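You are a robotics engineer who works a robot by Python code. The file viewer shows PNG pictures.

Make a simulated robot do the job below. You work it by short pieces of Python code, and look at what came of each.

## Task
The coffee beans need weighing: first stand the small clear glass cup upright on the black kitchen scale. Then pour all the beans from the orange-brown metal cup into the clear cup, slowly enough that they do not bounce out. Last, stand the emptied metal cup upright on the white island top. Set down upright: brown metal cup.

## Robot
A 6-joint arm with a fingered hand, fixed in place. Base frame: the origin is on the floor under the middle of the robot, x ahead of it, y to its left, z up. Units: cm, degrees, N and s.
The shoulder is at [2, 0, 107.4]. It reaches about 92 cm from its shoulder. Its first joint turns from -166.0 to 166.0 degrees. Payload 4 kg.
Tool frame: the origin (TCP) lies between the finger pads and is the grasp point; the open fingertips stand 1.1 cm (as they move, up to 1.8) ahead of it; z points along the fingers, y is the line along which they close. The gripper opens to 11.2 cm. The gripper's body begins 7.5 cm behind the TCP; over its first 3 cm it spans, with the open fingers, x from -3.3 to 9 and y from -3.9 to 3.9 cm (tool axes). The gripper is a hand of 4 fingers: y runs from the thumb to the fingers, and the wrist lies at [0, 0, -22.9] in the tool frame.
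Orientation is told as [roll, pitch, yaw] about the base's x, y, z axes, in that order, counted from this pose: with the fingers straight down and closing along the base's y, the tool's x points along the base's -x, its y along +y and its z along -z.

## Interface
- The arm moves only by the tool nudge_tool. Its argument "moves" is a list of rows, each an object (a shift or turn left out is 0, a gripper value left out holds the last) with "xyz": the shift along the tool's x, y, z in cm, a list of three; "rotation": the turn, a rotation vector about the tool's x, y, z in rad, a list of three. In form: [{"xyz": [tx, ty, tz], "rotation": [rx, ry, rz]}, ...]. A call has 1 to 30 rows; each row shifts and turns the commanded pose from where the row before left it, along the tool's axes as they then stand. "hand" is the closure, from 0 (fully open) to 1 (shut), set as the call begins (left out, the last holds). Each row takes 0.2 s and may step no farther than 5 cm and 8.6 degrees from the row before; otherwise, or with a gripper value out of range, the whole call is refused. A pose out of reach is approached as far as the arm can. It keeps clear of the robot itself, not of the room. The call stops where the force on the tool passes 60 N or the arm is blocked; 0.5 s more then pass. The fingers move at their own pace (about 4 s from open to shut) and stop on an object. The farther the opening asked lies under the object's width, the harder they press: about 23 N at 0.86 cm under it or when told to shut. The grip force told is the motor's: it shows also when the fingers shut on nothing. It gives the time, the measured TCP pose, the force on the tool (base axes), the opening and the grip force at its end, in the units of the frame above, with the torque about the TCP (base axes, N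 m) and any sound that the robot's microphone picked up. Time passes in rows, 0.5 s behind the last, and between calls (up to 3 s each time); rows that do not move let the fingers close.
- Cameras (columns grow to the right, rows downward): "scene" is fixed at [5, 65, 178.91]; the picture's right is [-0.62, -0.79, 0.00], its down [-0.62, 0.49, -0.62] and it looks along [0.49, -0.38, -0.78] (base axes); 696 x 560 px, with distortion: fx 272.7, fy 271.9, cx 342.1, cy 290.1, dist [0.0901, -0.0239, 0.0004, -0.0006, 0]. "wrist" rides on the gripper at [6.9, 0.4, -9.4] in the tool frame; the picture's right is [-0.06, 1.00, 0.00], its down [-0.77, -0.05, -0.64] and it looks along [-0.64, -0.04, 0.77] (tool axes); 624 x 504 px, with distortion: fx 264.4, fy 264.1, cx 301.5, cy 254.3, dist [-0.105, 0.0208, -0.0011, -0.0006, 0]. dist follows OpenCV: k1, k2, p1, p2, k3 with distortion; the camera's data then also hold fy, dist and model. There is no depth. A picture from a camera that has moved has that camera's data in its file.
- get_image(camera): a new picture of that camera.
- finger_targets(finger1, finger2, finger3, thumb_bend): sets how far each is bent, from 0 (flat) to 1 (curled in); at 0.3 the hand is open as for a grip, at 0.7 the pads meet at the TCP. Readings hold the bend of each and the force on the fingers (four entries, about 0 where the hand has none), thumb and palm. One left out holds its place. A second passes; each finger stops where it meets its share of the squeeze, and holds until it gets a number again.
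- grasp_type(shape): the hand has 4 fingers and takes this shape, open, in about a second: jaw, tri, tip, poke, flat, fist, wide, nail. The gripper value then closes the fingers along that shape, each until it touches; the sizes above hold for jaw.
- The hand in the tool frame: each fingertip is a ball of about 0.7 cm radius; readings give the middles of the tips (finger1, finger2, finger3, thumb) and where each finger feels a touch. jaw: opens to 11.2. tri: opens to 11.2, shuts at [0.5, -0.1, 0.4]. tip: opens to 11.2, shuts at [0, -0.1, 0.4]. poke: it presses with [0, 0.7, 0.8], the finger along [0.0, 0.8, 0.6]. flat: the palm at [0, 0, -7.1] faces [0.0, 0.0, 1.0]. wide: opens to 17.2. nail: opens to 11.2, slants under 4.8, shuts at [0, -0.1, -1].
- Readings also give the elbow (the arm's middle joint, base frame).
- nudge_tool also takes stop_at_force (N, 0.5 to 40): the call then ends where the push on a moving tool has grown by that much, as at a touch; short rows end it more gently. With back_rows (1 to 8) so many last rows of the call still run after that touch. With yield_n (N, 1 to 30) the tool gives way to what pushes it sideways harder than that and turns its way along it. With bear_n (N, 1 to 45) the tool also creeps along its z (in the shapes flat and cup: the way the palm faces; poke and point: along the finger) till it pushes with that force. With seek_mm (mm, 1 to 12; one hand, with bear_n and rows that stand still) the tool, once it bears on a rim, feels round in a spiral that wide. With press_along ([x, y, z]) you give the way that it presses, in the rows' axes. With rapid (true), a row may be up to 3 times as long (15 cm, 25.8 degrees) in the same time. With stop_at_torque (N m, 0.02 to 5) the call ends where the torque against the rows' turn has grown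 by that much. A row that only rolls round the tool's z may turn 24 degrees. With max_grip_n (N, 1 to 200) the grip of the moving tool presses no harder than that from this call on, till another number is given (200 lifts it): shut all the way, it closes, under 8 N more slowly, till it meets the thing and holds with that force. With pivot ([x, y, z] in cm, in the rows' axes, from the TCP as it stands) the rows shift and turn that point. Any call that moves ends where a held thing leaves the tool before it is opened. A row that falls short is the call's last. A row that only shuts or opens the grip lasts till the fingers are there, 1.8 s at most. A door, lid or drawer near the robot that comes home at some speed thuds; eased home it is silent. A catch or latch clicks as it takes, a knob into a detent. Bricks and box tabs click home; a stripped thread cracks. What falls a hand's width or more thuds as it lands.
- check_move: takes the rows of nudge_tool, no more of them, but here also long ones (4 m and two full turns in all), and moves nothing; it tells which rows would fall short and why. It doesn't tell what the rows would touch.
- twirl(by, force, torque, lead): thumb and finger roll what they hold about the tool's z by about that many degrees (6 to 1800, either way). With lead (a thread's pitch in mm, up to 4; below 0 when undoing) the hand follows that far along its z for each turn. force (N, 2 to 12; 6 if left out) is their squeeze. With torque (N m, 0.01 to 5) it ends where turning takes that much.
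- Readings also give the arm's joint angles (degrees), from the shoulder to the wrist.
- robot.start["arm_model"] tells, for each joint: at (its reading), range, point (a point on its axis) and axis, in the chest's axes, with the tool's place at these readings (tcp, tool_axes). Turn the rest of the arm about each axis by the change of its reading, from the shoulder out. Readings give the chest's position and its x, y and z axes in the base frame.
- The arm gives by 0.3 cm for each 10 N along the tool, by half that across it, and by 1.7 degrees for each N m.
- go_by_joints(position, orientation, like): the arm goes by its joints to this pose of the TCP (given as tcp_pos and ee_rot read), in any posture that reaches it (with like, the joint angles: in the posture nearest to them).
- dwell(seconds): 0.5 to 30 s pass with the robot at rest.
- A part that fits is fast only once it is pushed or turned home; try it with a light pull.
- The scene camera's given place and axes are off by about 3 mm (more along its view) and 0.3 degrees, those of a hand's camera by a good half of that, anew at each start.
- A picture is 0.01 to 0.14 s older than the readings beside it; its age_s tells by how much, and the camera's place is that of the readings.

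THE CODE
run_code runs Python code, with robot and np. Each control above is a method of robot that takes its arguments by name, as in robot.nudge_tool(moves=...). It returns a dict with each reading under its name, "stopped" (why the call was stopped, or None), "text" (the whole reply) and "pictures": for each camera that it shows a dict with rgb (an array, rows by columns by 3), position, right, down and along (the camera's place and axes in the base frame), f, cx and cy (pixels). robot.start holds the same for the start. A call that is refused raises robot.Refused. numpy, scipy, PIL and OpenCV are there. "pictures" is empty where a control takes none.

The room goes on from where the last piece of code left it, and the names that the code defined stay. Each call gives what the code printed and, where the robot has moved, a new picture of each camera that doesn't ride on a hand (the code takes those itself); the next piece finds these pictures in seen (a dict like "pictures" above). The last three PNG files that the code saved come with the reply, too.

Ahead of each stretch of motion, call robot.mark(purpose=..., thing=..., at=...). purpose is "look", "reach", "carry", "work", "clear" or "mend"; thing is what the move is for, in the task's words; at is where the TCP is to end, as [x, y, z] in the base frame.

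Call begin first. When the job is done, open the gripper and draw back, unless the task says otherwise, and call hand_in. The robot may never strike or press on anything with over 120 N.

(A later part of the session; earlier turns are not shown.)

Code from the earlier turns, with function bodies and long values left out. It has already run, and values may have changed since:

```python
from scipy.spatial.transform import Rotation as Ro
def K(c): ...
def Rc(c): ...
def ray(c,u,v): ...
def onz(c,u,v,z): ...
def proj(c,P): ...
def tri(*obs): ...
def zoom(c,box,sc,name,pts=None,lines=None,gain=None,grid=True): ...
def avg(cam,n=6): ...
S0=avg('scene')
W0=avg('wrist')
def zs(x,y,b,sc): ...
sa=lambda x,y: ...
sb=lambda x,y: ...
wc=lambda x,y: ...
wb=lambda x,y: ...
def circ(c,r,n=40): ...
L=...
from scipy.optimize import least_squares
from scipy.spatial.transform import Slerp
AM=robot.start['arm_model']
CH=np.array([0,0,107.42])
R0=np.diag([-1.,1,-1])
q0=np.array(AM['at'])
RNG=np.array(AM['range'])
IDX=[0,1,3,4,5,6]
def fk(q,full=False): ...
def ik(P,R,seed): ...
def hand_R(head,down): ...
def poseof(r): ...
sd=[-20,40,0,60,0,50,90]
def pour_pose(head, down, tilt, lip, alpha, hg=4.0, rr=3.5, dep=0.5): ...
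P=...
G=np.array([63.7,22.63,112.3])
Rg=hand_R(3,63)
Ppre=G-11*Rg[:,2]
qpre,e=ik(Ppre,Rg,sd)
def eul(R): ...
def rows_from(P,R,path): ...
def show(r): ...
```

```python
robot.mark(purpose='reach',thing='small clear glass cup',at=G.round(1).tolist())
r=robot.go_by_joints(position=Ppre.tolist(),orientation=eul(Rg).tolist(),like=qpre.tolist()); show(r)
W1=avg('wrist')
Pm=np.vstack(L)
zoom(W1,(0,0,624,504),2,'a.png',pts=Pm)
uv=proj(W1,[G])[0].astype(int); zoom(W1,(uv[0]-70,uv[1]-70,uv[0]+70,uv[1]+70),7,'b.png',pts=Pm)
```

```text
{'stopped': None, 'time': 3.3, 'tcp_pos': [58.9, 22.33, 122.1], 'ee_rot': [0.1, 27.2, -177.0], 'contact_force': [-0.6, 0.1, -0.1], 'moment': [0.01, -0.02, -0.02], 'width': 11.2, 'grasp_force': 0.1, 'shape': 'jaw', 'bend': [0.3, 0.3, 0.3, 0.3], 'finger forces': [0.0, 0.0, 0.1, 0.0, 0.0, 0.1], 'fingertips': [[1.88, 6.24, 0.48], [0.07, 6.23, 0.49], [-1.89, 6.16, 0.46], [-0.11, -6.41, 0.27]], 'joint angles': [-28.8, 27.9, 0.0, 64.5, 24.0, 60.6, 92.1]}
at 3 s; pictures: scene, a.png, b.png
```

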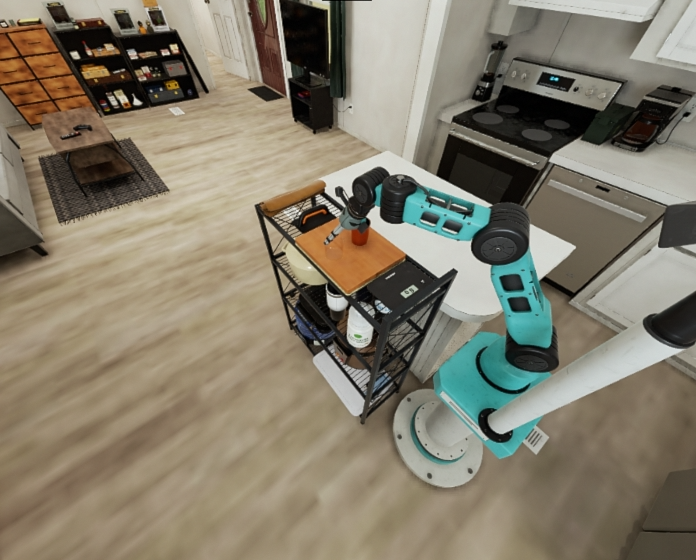

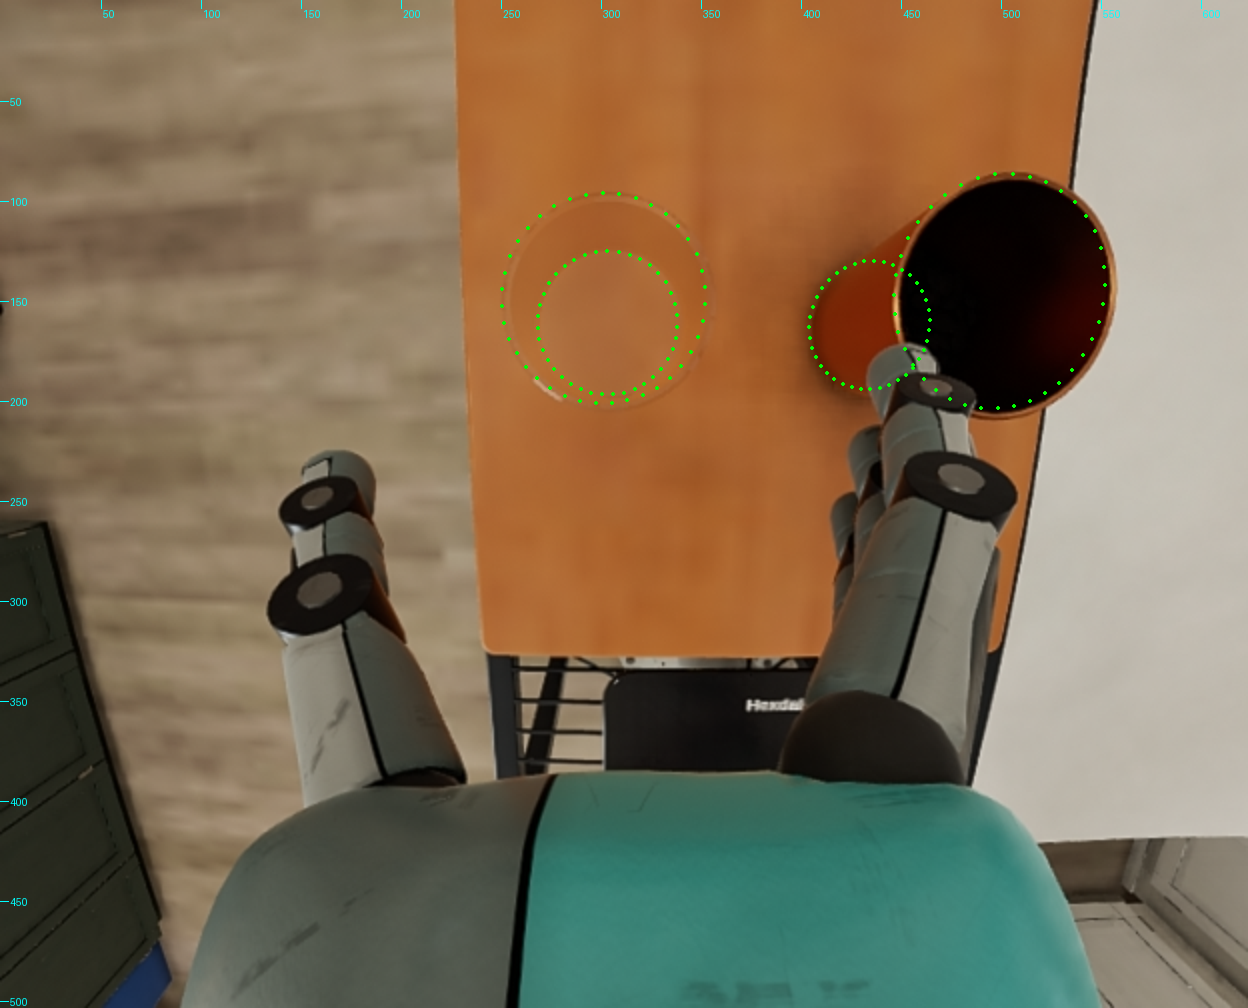

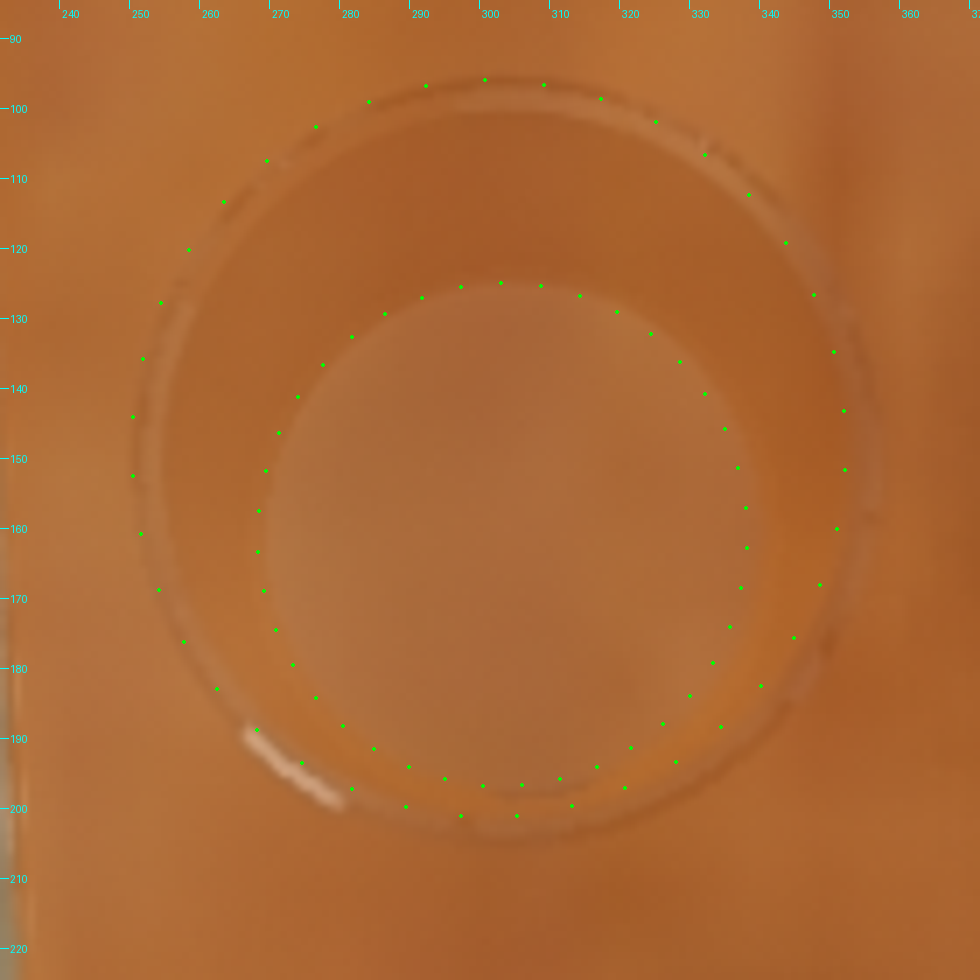

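```python
b1=(uv[0]-70,uv[1]-70)
w1=lambda x,y:(W1,)+zs(x,y,b1,7)
w1f=lambda x,y:(W1,)+zs(x,y,(0,0),2)
def fitc(obs,x0):
    def f(x): return [np.linalg.norm(onz(c,u,v,x[2])[:2]-x[:2])-x[3] for c,u,v in obs]
    s=least_squares(f,x0); return s.x.round(2),np.round(s.fun,2)
print(fitc([w1(495,75),w1(135,460),w1(510,848),w1(886,460),w1(247,738),wb(682,463),wb(994,470),wb(836,362),wb(836,557),(S0,323,241),(S0,343.7,241),(S0,333,248.3),(S0,333,234.2)],[63.7,22.6,115,3.5]))
print(fitc([w1f(1010,171),w1f(1117,285),w1f(995,420),w1f(893,300),wb(141,565),wb(457,578),wb(297,474),wb(297,662),sb(612,265),sb(850,270),sb(730,192),sb(730,347)],[63.7,10.4,117.4,3.5]))
print('board',tri(sa(102,447),wc(906,507),w1f(481,653)),tri(sa(570,159),wc(320,540),w1f(1001,652)))
print('scale edge',[onz(*w1f(x,y),108).round(2) for x,y in [(604,700),(604,770),(640,672),(780,671)]])
zoom(W1,(430,75,570,215),7,'a.png',gain=.35)
S1=avg('scene'); zoom(S1,(300,160,440,280),8,'b.png')
```

```text
(array([ 63.6 ,  22.58, 115.13,   3.6 ]), array([-0.06, -0.16,  0.08,  0.17, -0.06, -0.15,  0.12,  0.03, -0.05,  0.08, -0.09,  0.02,  0.06]))
(array([ 63.53,  10.5 , 117.58,   3.58]), array([ 0.05,  0.18,  0.05, -0.07, -0.14, -0.02,  0.03, -0.07,  0.  , -0.12,  0.03,  0.07]))
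board (array([ 47.4 ,  29.28, 108.84]), [0.13, 0.12, 0.08]) (array([ 47.36,   1.96, 108.98]), [0.25, 0.07, 0.32])
scale edge [array([ 44.09,  22.89, 108.  ]), array([ 39.41,  22.91, 108.  ]), array([ 45.85,  20.93, 108.  ]), array([ 45.89,  13.33, 108.  ])]
at 3 s; pictures: a.png, b.png
```

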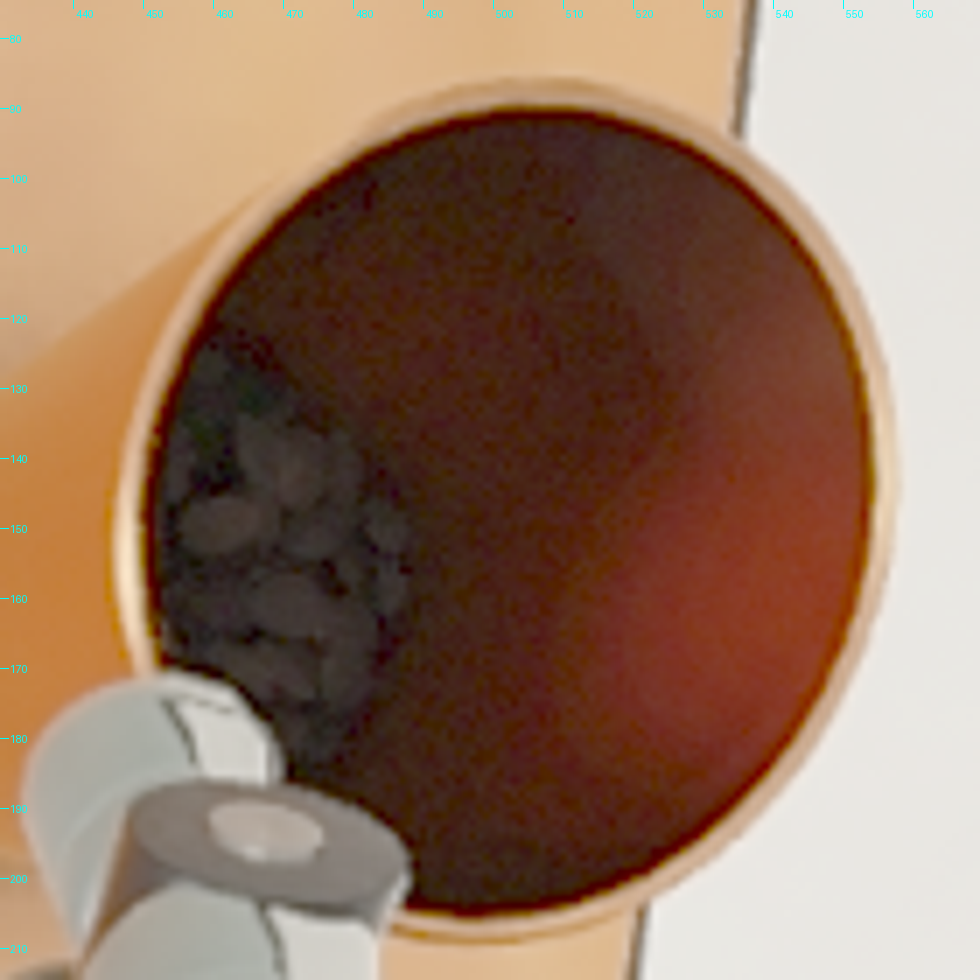

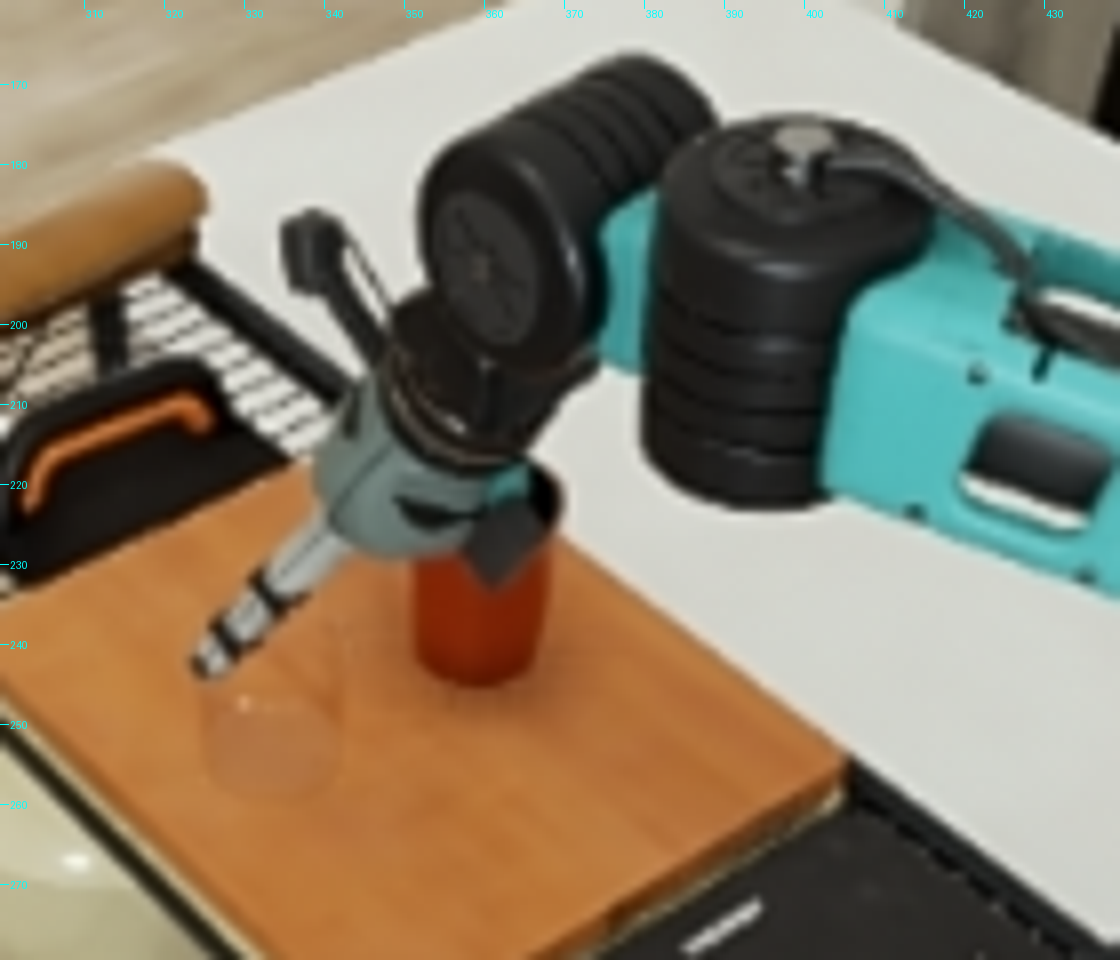

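```python
def ease(s): return s*s*(3-2*s)
def line(P,R,P2,R2,n,e=ease):
    sl=Slerp([0,1],Ro.from_matrix([R,R2]))
    return [(P+(P2-P)*e(i/n),sl(e(i/n)).as_matrix()) for i in range(1,n+1)]
def go(path,**kw):
    global r
    P,R=poseof(r); r=robot.nudge_tool(moves=rows_from(P,R,path),**kw); show(r); return r
G=np.array([63.6,22.55,112.4])
robot.mark(purpose='reach',thing='small clear glass cup',at=G.tolist())
go(line(*poseof(r),G,Rg,8),hand=0.11)
W2=avg('wrist',2); zoom(W2,(0,0,624,504),2,'a.png')
if r['stopped'] is None and np.linalg.norm(np.array(r['tcp_pos'])-G)<0.5 and max(r['finger forces'])<1:
    r=robot.nudge_tool(moves=[{}],hand=1.0,max_grip_n=10); show(r); print(r['text'])
    W3=avg('wrist',4); zoom(W3,(0,0,624,504),2,'b.png',pts=circ((63.6,22.55,115.15),3.6))
```

```text
{'stopped': None, 'time': 5.4, 'tcp_pos': [63.39, 22.61, 112.42], 'ee_rot': [-0.1, 26.9, -177.1], 'contact_force': [-0.1, -0.4, -0.2], 'moment': [0.0, 0.04, 0.0], 'width': 9.82, 'grasp_force': 0.0, 'shape': 'jaw', 'bend': [0.34, 0.34, 0.34, 0.35], 'finger forces': [0.1, 0.0, 0.1, 0.0, 0.1, 0.0], 'fingertips': [[1.93, 5.58, 0.42], [0.01, 5.59, 0.37], [-1.89, 5.61, 0.43], [-0.01, -5.69, 0.28]], 'joint angles': [-25.3, 35.7, 0.0, 69.0, 14.9, 49.2, 98.7], "joints allow a turn about the tool's z of": [70.0, -270.0]}
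{'stopped': None, 'time': 9.7, 'tcp_pos': [63.34, 22.68, 112.31], 'ee_rot': [-0.1, 26.9, -177.1], 'contact_force': [0.4, 0.0, 0.0], 'mean force': [-0.05, 0.16, -0.03], 'moment': [-0.04, 0.01, 0.02], 'width': 0.04, 'grasp_force': 2.5, 'shape': 'jaw', 'bend': [0.72, 0.71, 0.72, 0.7], 'finger forces': [0.1, 0.0, 0.0, 0.1, 0.0, 0.0], 'fingertips': [[1.89, 0.22, 0.43], [0.07, 0.4, 0.51], [-1.93, 0.23, 0.42], [-0.01, -0.86, 0.37]], 'joint angles': [-25.4, 35.8, 0.0, 68.8, 14.9, 49.3, 98.7], "joints allow a turn about the tool's z of": [70.0, -270.0]}
time: 9.7
tcp_pos: [63.34, 22.68, 112.31]
ee_rot: [-0.1, 26.9, -177.1]
contact_force: [0.4, 0.0, 0.0]
mean force: [-0.05, 0.16, -0.03]
moment: [-0.04, 0.01, 0.02]
width: 0.04
grasp_force: 2.5
shape: jaw
bend: [0.72, 0.71, 0.72, 0.7]
finger forces: [0.1, 0.0, 0.0, 0.1, 0.0, 0.0]
fingertips: [[1.89, 0.22, 0.43], [0.07, 0.4, 0.51], [-1.93, 0.23, 0.42], [-0.01, -0.86, 0.37]]
joint angles: [-25.4, 35.8, 0.0, 68.8, 14.9, 49.3, 98.7]
elbow: [25.21, 11.04, 136.57]
joints allow a turn about the tool's z of: [70.0, -270.0]
chest position: [0.03, -0.08, 107.44]
chest axes: [[1.0, 0.0, 0.0], [0.0, 1.0, 0.0], [0.0, 0.0, 1.0]]
at 10 s; pictures: scene, a.png, b.png
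```

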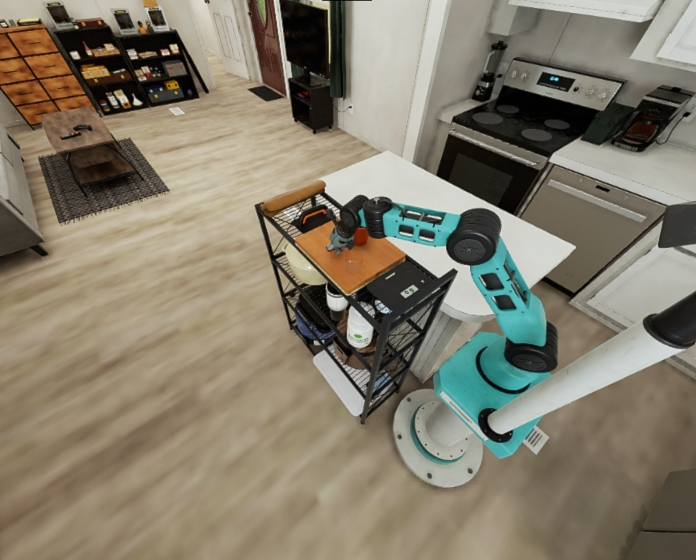

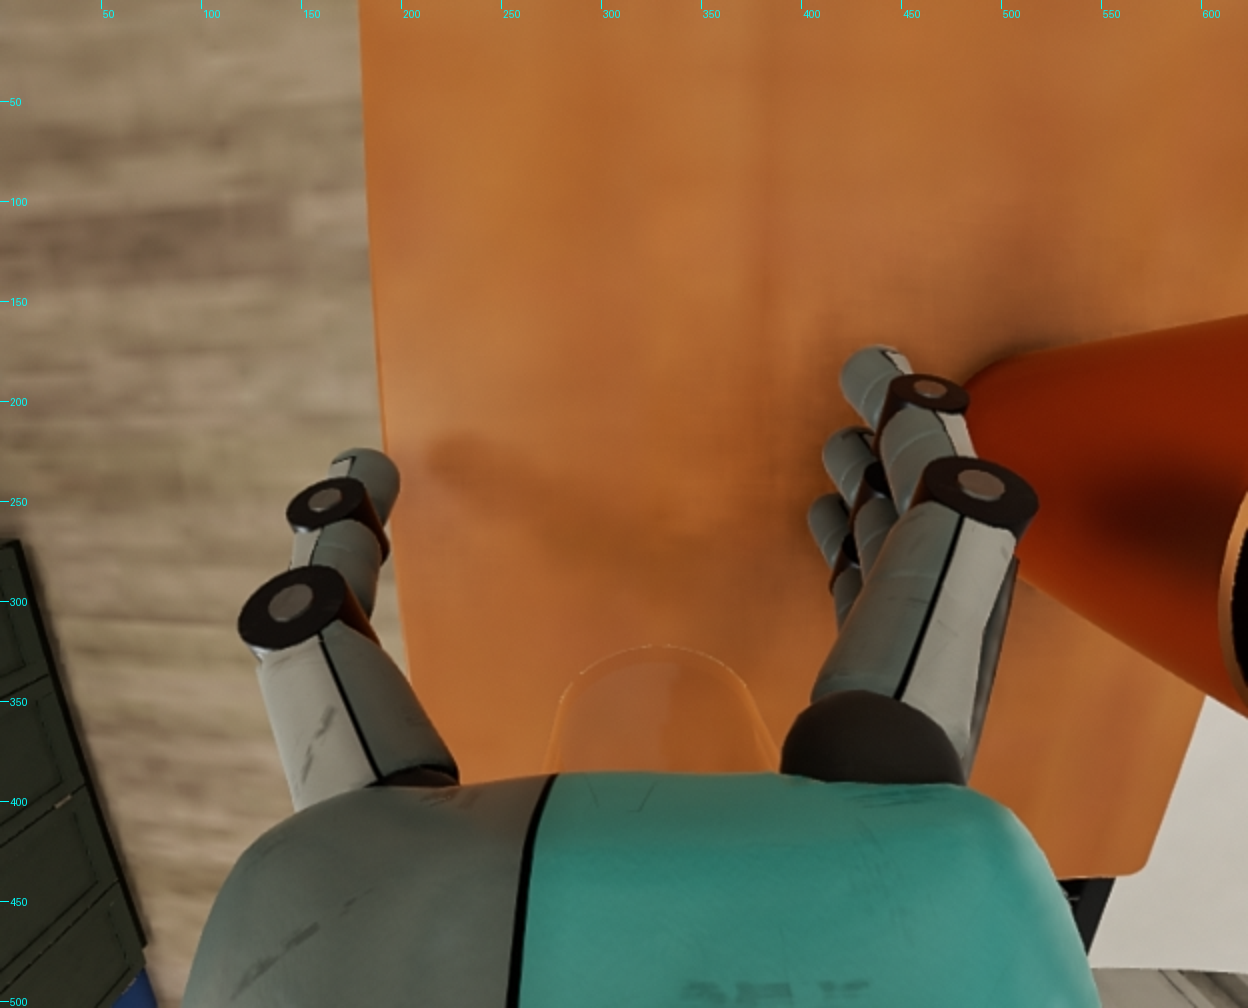

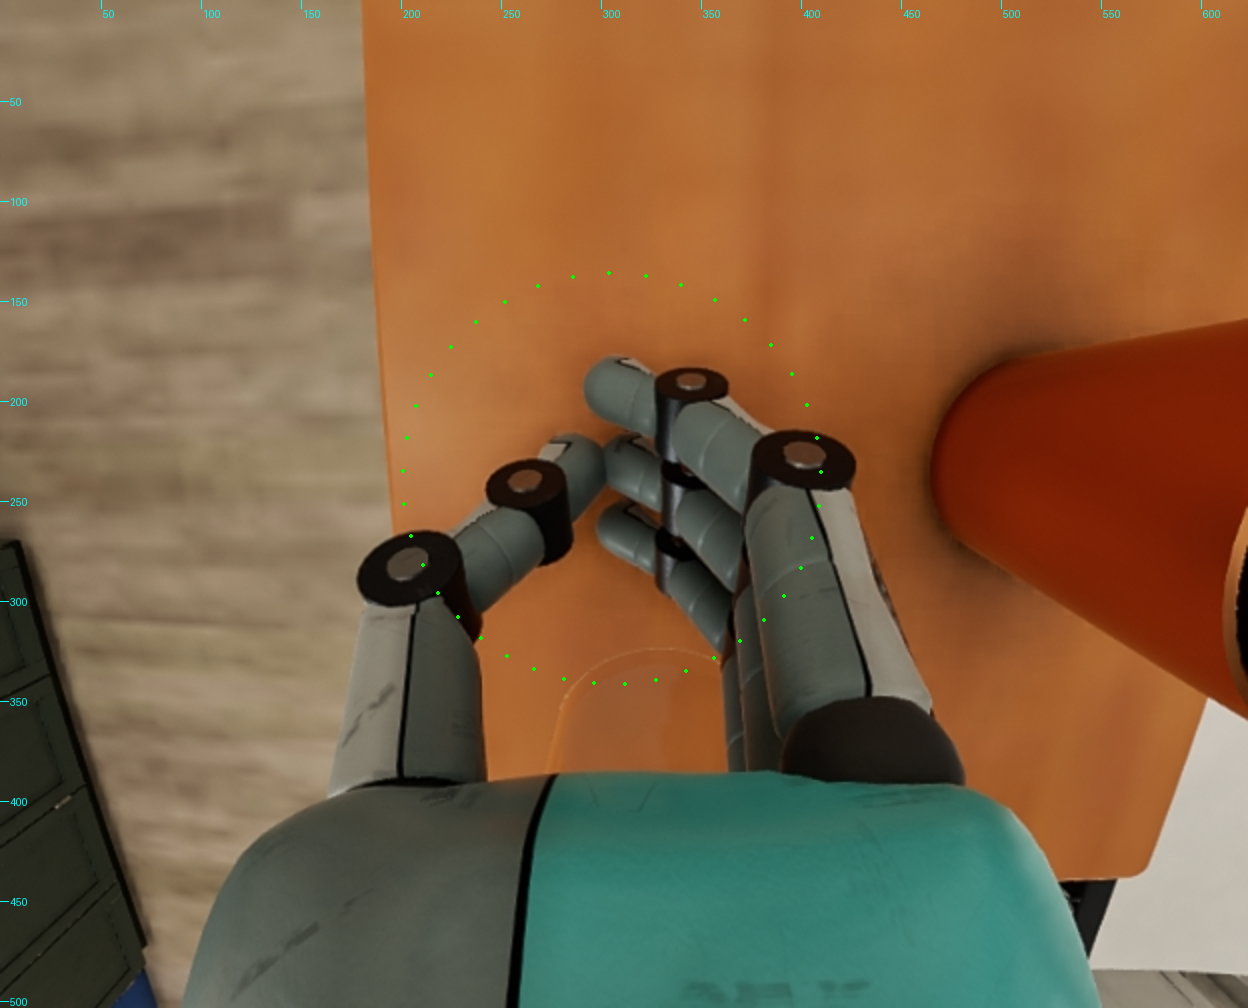

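```python
S3=avg('scene',8); W3=avg('wrist',8)
zoom(S3,(310,205,410,300),10,'a.png')
zoom(S3,(335,240,378,285),22,'b.png',gain='auto')
zoom(W2,(250,300,420,400),7,'c.png')
for x,y in [(660,645),(562,697),(747,686),(610,655),(710,657)]: print(onz(W2,*zs(x,y,(0,0),2),108.9).round(2))
```

```text
[ 57.41  21.19 108.9 ]
[ 55.5  24.3 108.9]
[ 55.95  18.36 108.9 ]
[ 57.05  22.75 108.9 ]
[ 57.    19.61 108.9 ]
at 10 s; pictures: a.png, b.png, c.png
```

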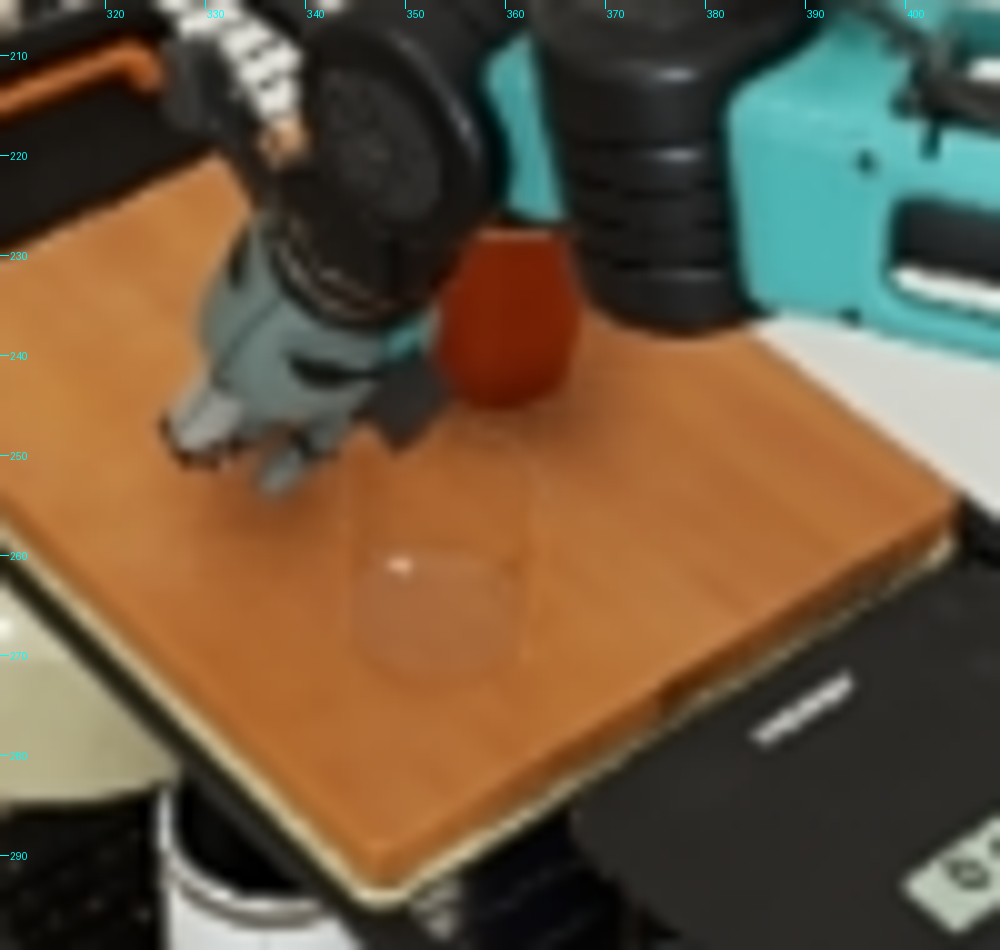

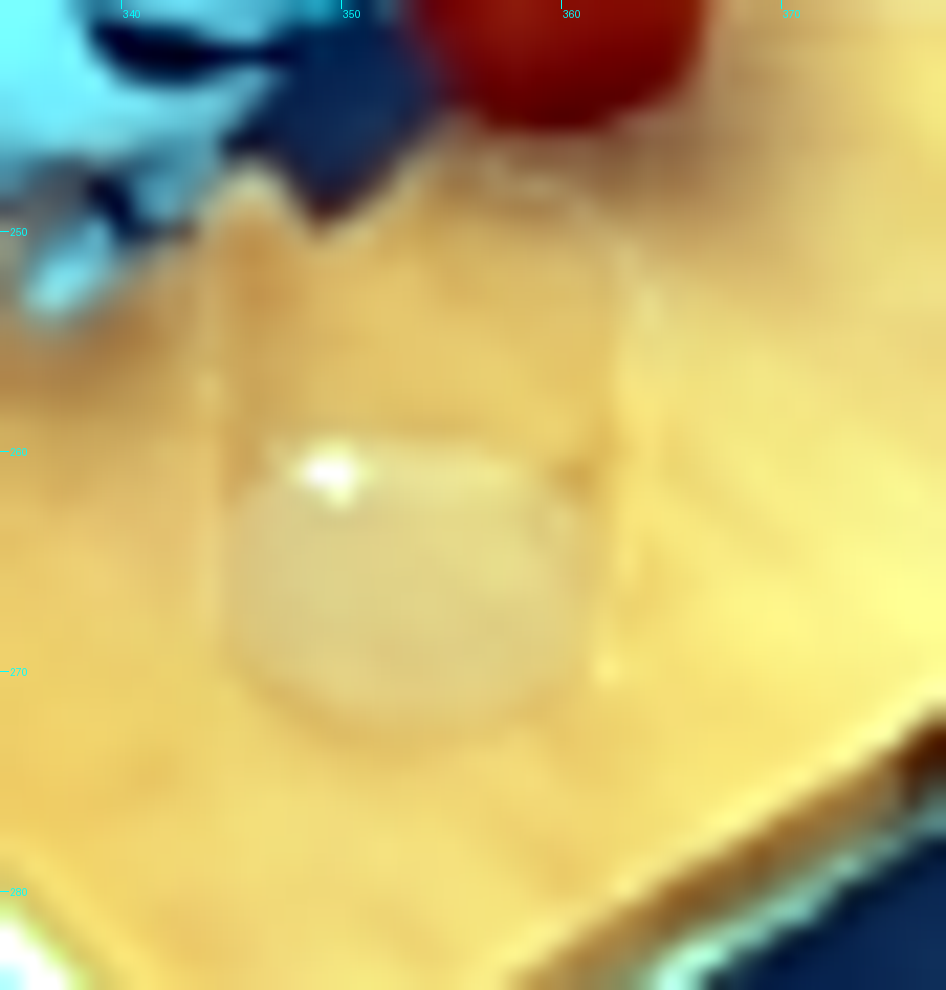

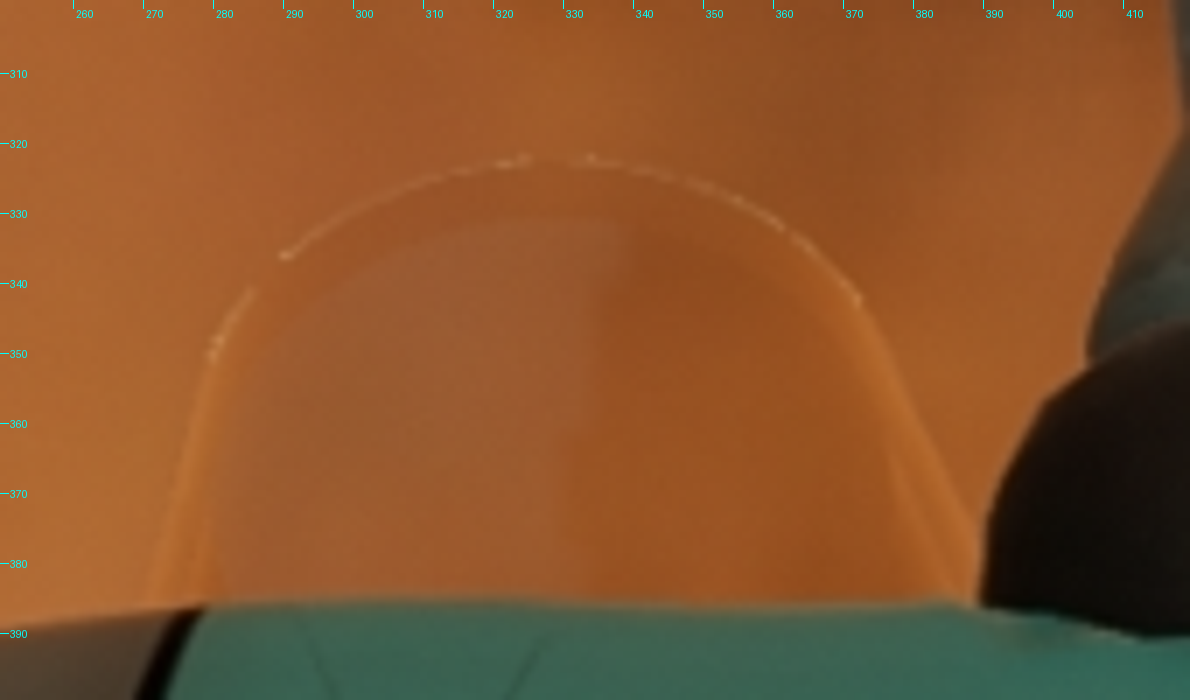

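```python
print(onz(S3,353.6,254.3,115.1).round(2),onz(S0,333.3,241.1,115.1).round(2))
GC=np.array([54.25,21.15])
G=np.r_[GC-0.18*np.array([1,0.05]),112.6]
def bez(pts,n,Ra,Rb,e=ease):
    pts=np.array(pts,float); sl=Slerp([0,1],Ro.from_matrix([Ra,Rb])); out=[]
    for i in range(1,n+1):
        s=e(i/n); p=pts.copy()
        while len(p)>1: p=p[:-1]*(1-s)+p[1:]*s
        out.append((p[0],sl(s).as_matrix()))
    return out
P,R=poseof(r); Pp=G-8*Rg[:,2]
path=bez([P,P+[0,0,8],[58,22,121.5],Pp],16,R,Rg)
print(np.array([p for p,_ in path]).round(1))
print(robot.check_move(moves=rows_from(P,R,path))['text'])
robot.mark(purpose='mend',thing='small clear glass cup',at=G.round(1).tolist())
go(path,hand=0.05)
W4=avg('wrist',4); zoom(W4,(0,0,624,504),2,'a.png',pts=np.vstack([circ((*GC,115.15),3.6),circ((63.53,10.5,117.58),3.58)]))
```

```text
[ 54.32  21.26 115.1 ] [ 63.7   22.63 115.1 ]
[[ 63.3  22.7 112.6]
 [ 63.3  22.7 113.3]
 [ 63.2  22.7 114.4]
 [ 63.   22.6 115.6]
 [ 62.5  22.6 116.8]
 [ 61.8  22.5 118. ]
 [ 60.9  22.4 119. ]
 [ 59.7  22.2 119.7]
 [ 58.4  22.  120.2]
 [ 56.9  21.8 120.4]
 [ 55.3  21.6 120.4]
 [ 53.8  21.4 120.3]
 [ 52.5  21.2 120.1]
 [ 51.4  21.1 119.9]
 [ 50.7  21.  119.8]
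 [ 50.4  21.  119.7]]
every row is in reach
fingertips at the last pose, as now bent (base frame): [[52.4, 20.8, 120.3], [50.7, 20.5, 119.4], [49.0, 20.6, 118.6], [50.6, 21.7, 119.5]]
{'stopped': None, 'time': 13.2, 'tcp_pos': [50.48, 20.82, 119.85], 'ee_rot': [-0.1, 26.9, -177.1], 'contact_force': [0.9, 0.7, 0.3], 'moment': [0.02, -0.02, 0.03], 'width': 10.65, 'grasp_force': 0.0, 'shape': 'jaw', 'bend': [0.32, 0.32, 0.32, 0.32], 'finger forces': [0.1, 0.0, 0.0, 0.0, 0.0, 0.0], 'fingertips': [[1.88, 6.03, 0.4], [-0.04, 6.02, 0.51], [-1.96, 6.04, 0.36], [0.05, -6.16, 0.34]], 'joint angles': [-31.3, 14.7, 0.0, 89.8, 19.1, 49.8, 100.9], "joints allow a turn about the tool's z of": [70.0, -270.0]}
at 13 s; pictures: scene, a.png
```

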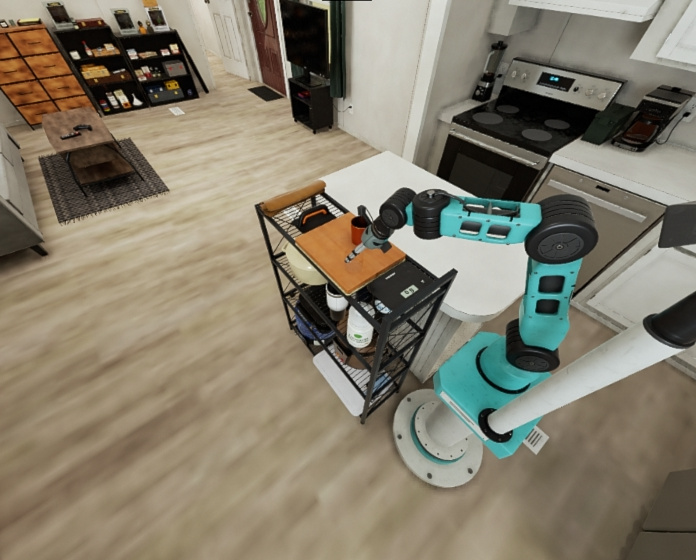

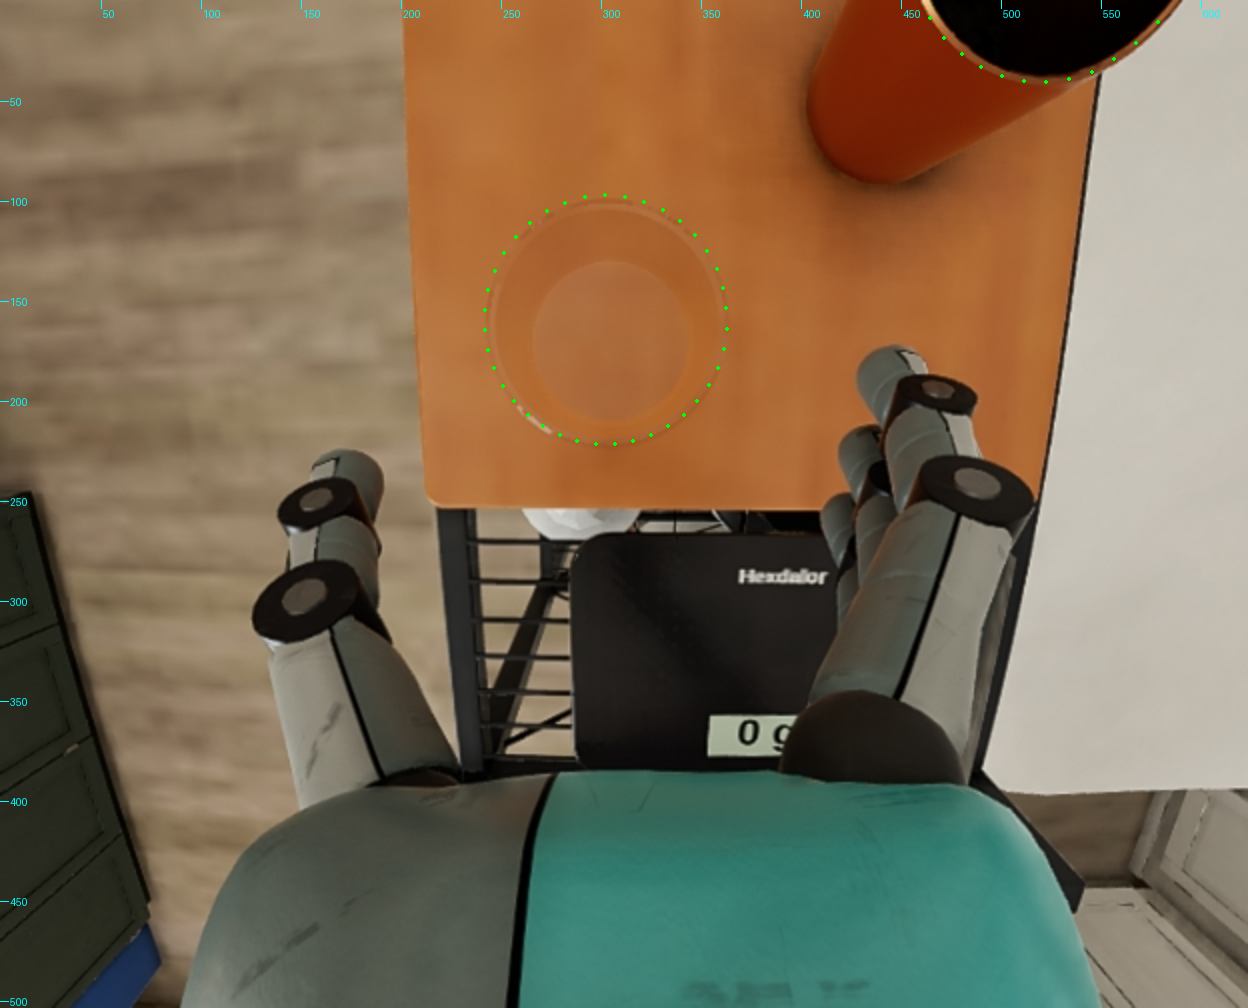

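```python
G=np.array([54.02,21.12,112.8])
robot.mark(purpose='reach',thing='small clear glass cup',at=G.tolist())
go(line(*poseof(r),G,Rg,7),stop_at_force=4)
W5=avg('wrist',3); zoom(W5,(0,0,624,504),2,'a.png',pts=circ((*GC,115.15),3.6))
w4=lambda x,y:(W4,)+zs(x,y,(0,0),2)
print(tri(sa(519,467),wc(602,290),w4(708,715)),tri(sa(566,508),wc(597,227),w4(708,756)),tri(sa(102,447),wc(906,507),w4(427,504)))
```

```text
{'stopped': None, 'time': 16.9, 'tcp_pos': [53.94, 21.29, 112.89], 'ee_rot': [0.2, 27.2, -176.7], 'contact_force': [-0.5, 0.4, 0.3], 'moment': [-0.04, -0.01, -0.01], 'width': 10.65, 'grasp_force': 0.1, 'shape': 'jaw', 'bend': [0.32, 0.32, 0.32, 0.32], 'finger forces': [0.0, 0.0, 0.0, 0.1, 0.0, 0.0], 'fingertips': [[1.88, 6.03, 0.4], [-0.04, 6.02, 0.51], [-1.96, 6.04, 0.36], [0.05, -6.16, 0.34]], 'joint angles': [-28.9, 21.5, 0.0, 93.1, 15.1, 39.6, 103.4], "joints allow a turn about the tool's z of": [60.0, -270.0]}
(array([ 36.45,  16.28, 108.3 ]), [0.1, 0.04, 0.08]) (array([ 33.89,  16.22, 108.2 ]), [0.12, 0.07, 0.17]) (array([ 47.4 ,  29.3 , 108.83]), [0.11, 0.13, 0.09])
at 17 s; pictures: scene, a.png
```

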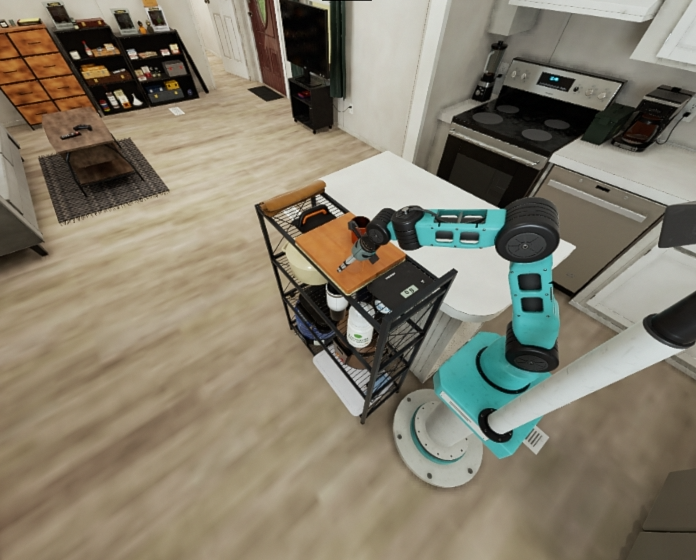

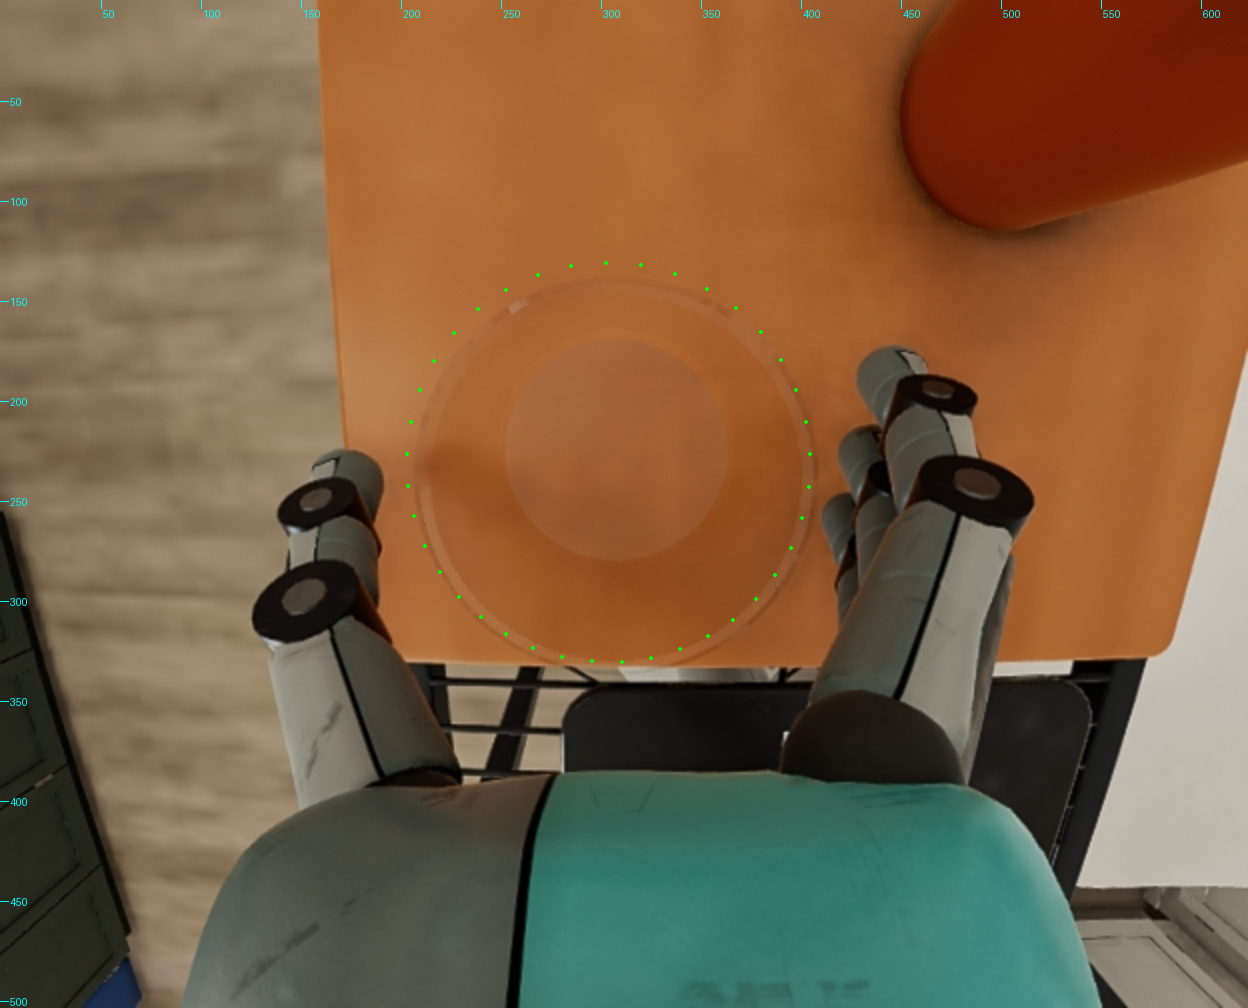

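```python
r=robot.nudge_tool(moves=[{}],hand=1.0,max_grip_n=10); show(r)
W6=avg('wrist',3); zoom(W6,(0,0,624,504),2,'a.png',pts=circ((54.1,21.03,115.15),3.57))
rgrab=r
```

```text
{'stopped': None, 'time': 19.5, 'tcp_pos': [53.94, 21.29, 112.91], 'ee_rot': [0.2, 27.2, -176.7], 'contact_force': [0.2, -0.5, 0.5], 'mean force': [0.24, 0.09, -0.06], 'moment': [-0.03, 0.05, 0.01], 'width': 6.12, 'grasp_force': 10.2, 'shape': 'jaw', 'bend': [0.5, 0.47, 0.5, 0.47], 'finger forces': [3.7, 2.8, 4.1, 0.1, 10.4, 0.0], 'fingertips': [[1.9, 3.41, 0.4], [0.02, 3.84, 0.41], [-1.91, 3.4, 0.4], [-0.01, -4.17, 0.26]], 'touch': [[1.66, 3.09, 0.24], [-0.12, 3.42, 0.41], [-1.77, 2.98, 0.53], [-0.09, -3.58, 0.3]], 'joint angles': [-28.9, 21.5, 0.0, 93.1, 15.1, 39.7, 103.4], "joints allow a turn about the tool's z of": [60.0, -270.0]}
at 20 s; pictures: scene, a.png
```

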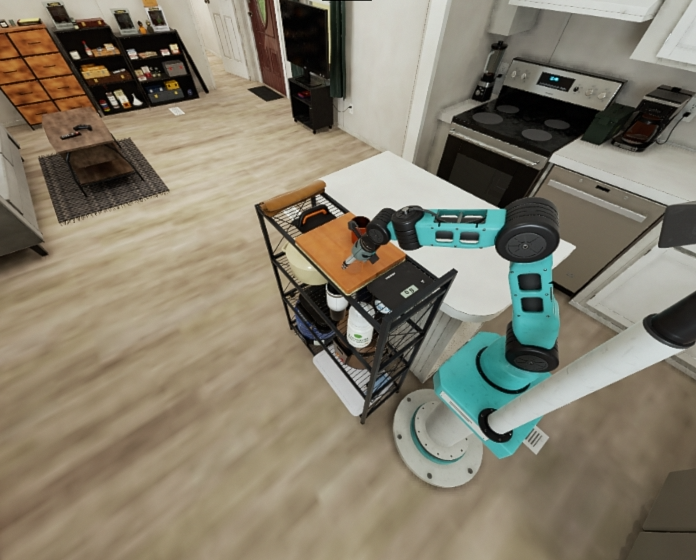

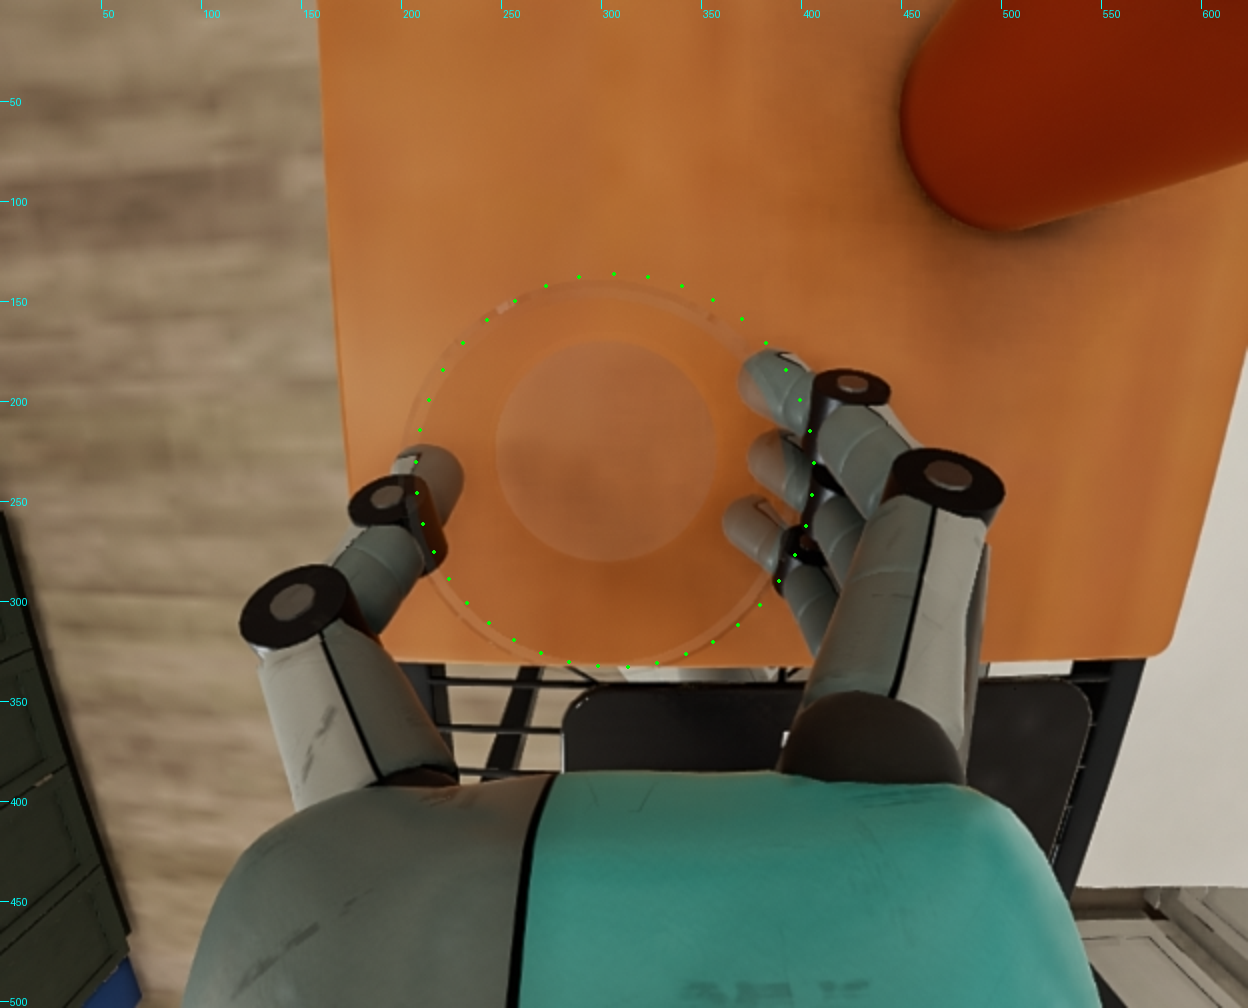

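```python
P,R=poseof(r); T=np.array([40.55,13.1,112.3])
robot.mark(purpose='carry',thing='small clear glass cup',at=T.tolist())
go(bez([P,P+[0,0,5],T+[0,0,5.5],T+[0,0,1.0]],13,R,R))
W7=avg('wrist',3); P,_=poseof(r); zoom(W7,(0,0,624,504),2,'a.png',pts=circ(P+[.13,.04,2.24],3.57))
```

```text
{'stopped': None, 'time': 22.4, 'tcp_pos': [40.63, 13.1, 113.2], 'ee_rot': [0.2, 27.3, -176.7], 'contact_force': [0.0, 0.2, -1.6], 'moment': [0.0, -0.03, -0.04], 'width': 6.09, 'grasp_force': 10.0, 'shape': 'jaw', 'bend': [0.5, 0.47, 0.5, 0.47], 'finger forces': [3.5, 2.9, 3.9, 0.1, 10.5, 0.0], 'fingertips': [[1.94, 3.4, 0.43], [0.02, 3.84, 0.41], [-1.91, 3.4, 0.4], [-0.01, -4.17, 0.26]], 'touch': [[1.69, 3.11, 0.35], [-0.13, 3.44, 0.41], [-1.75, 3.01, 0.48], [0.06, -3.59, 0.29]], 'joint angles': [-27.1, -0.4, 0.0, 122.5, 12.8, 32.2, 104.6], "joints allow a turn about the tool's z of": [60.0, -270.0]}
at 22 s; pictures: scene, a.png
```

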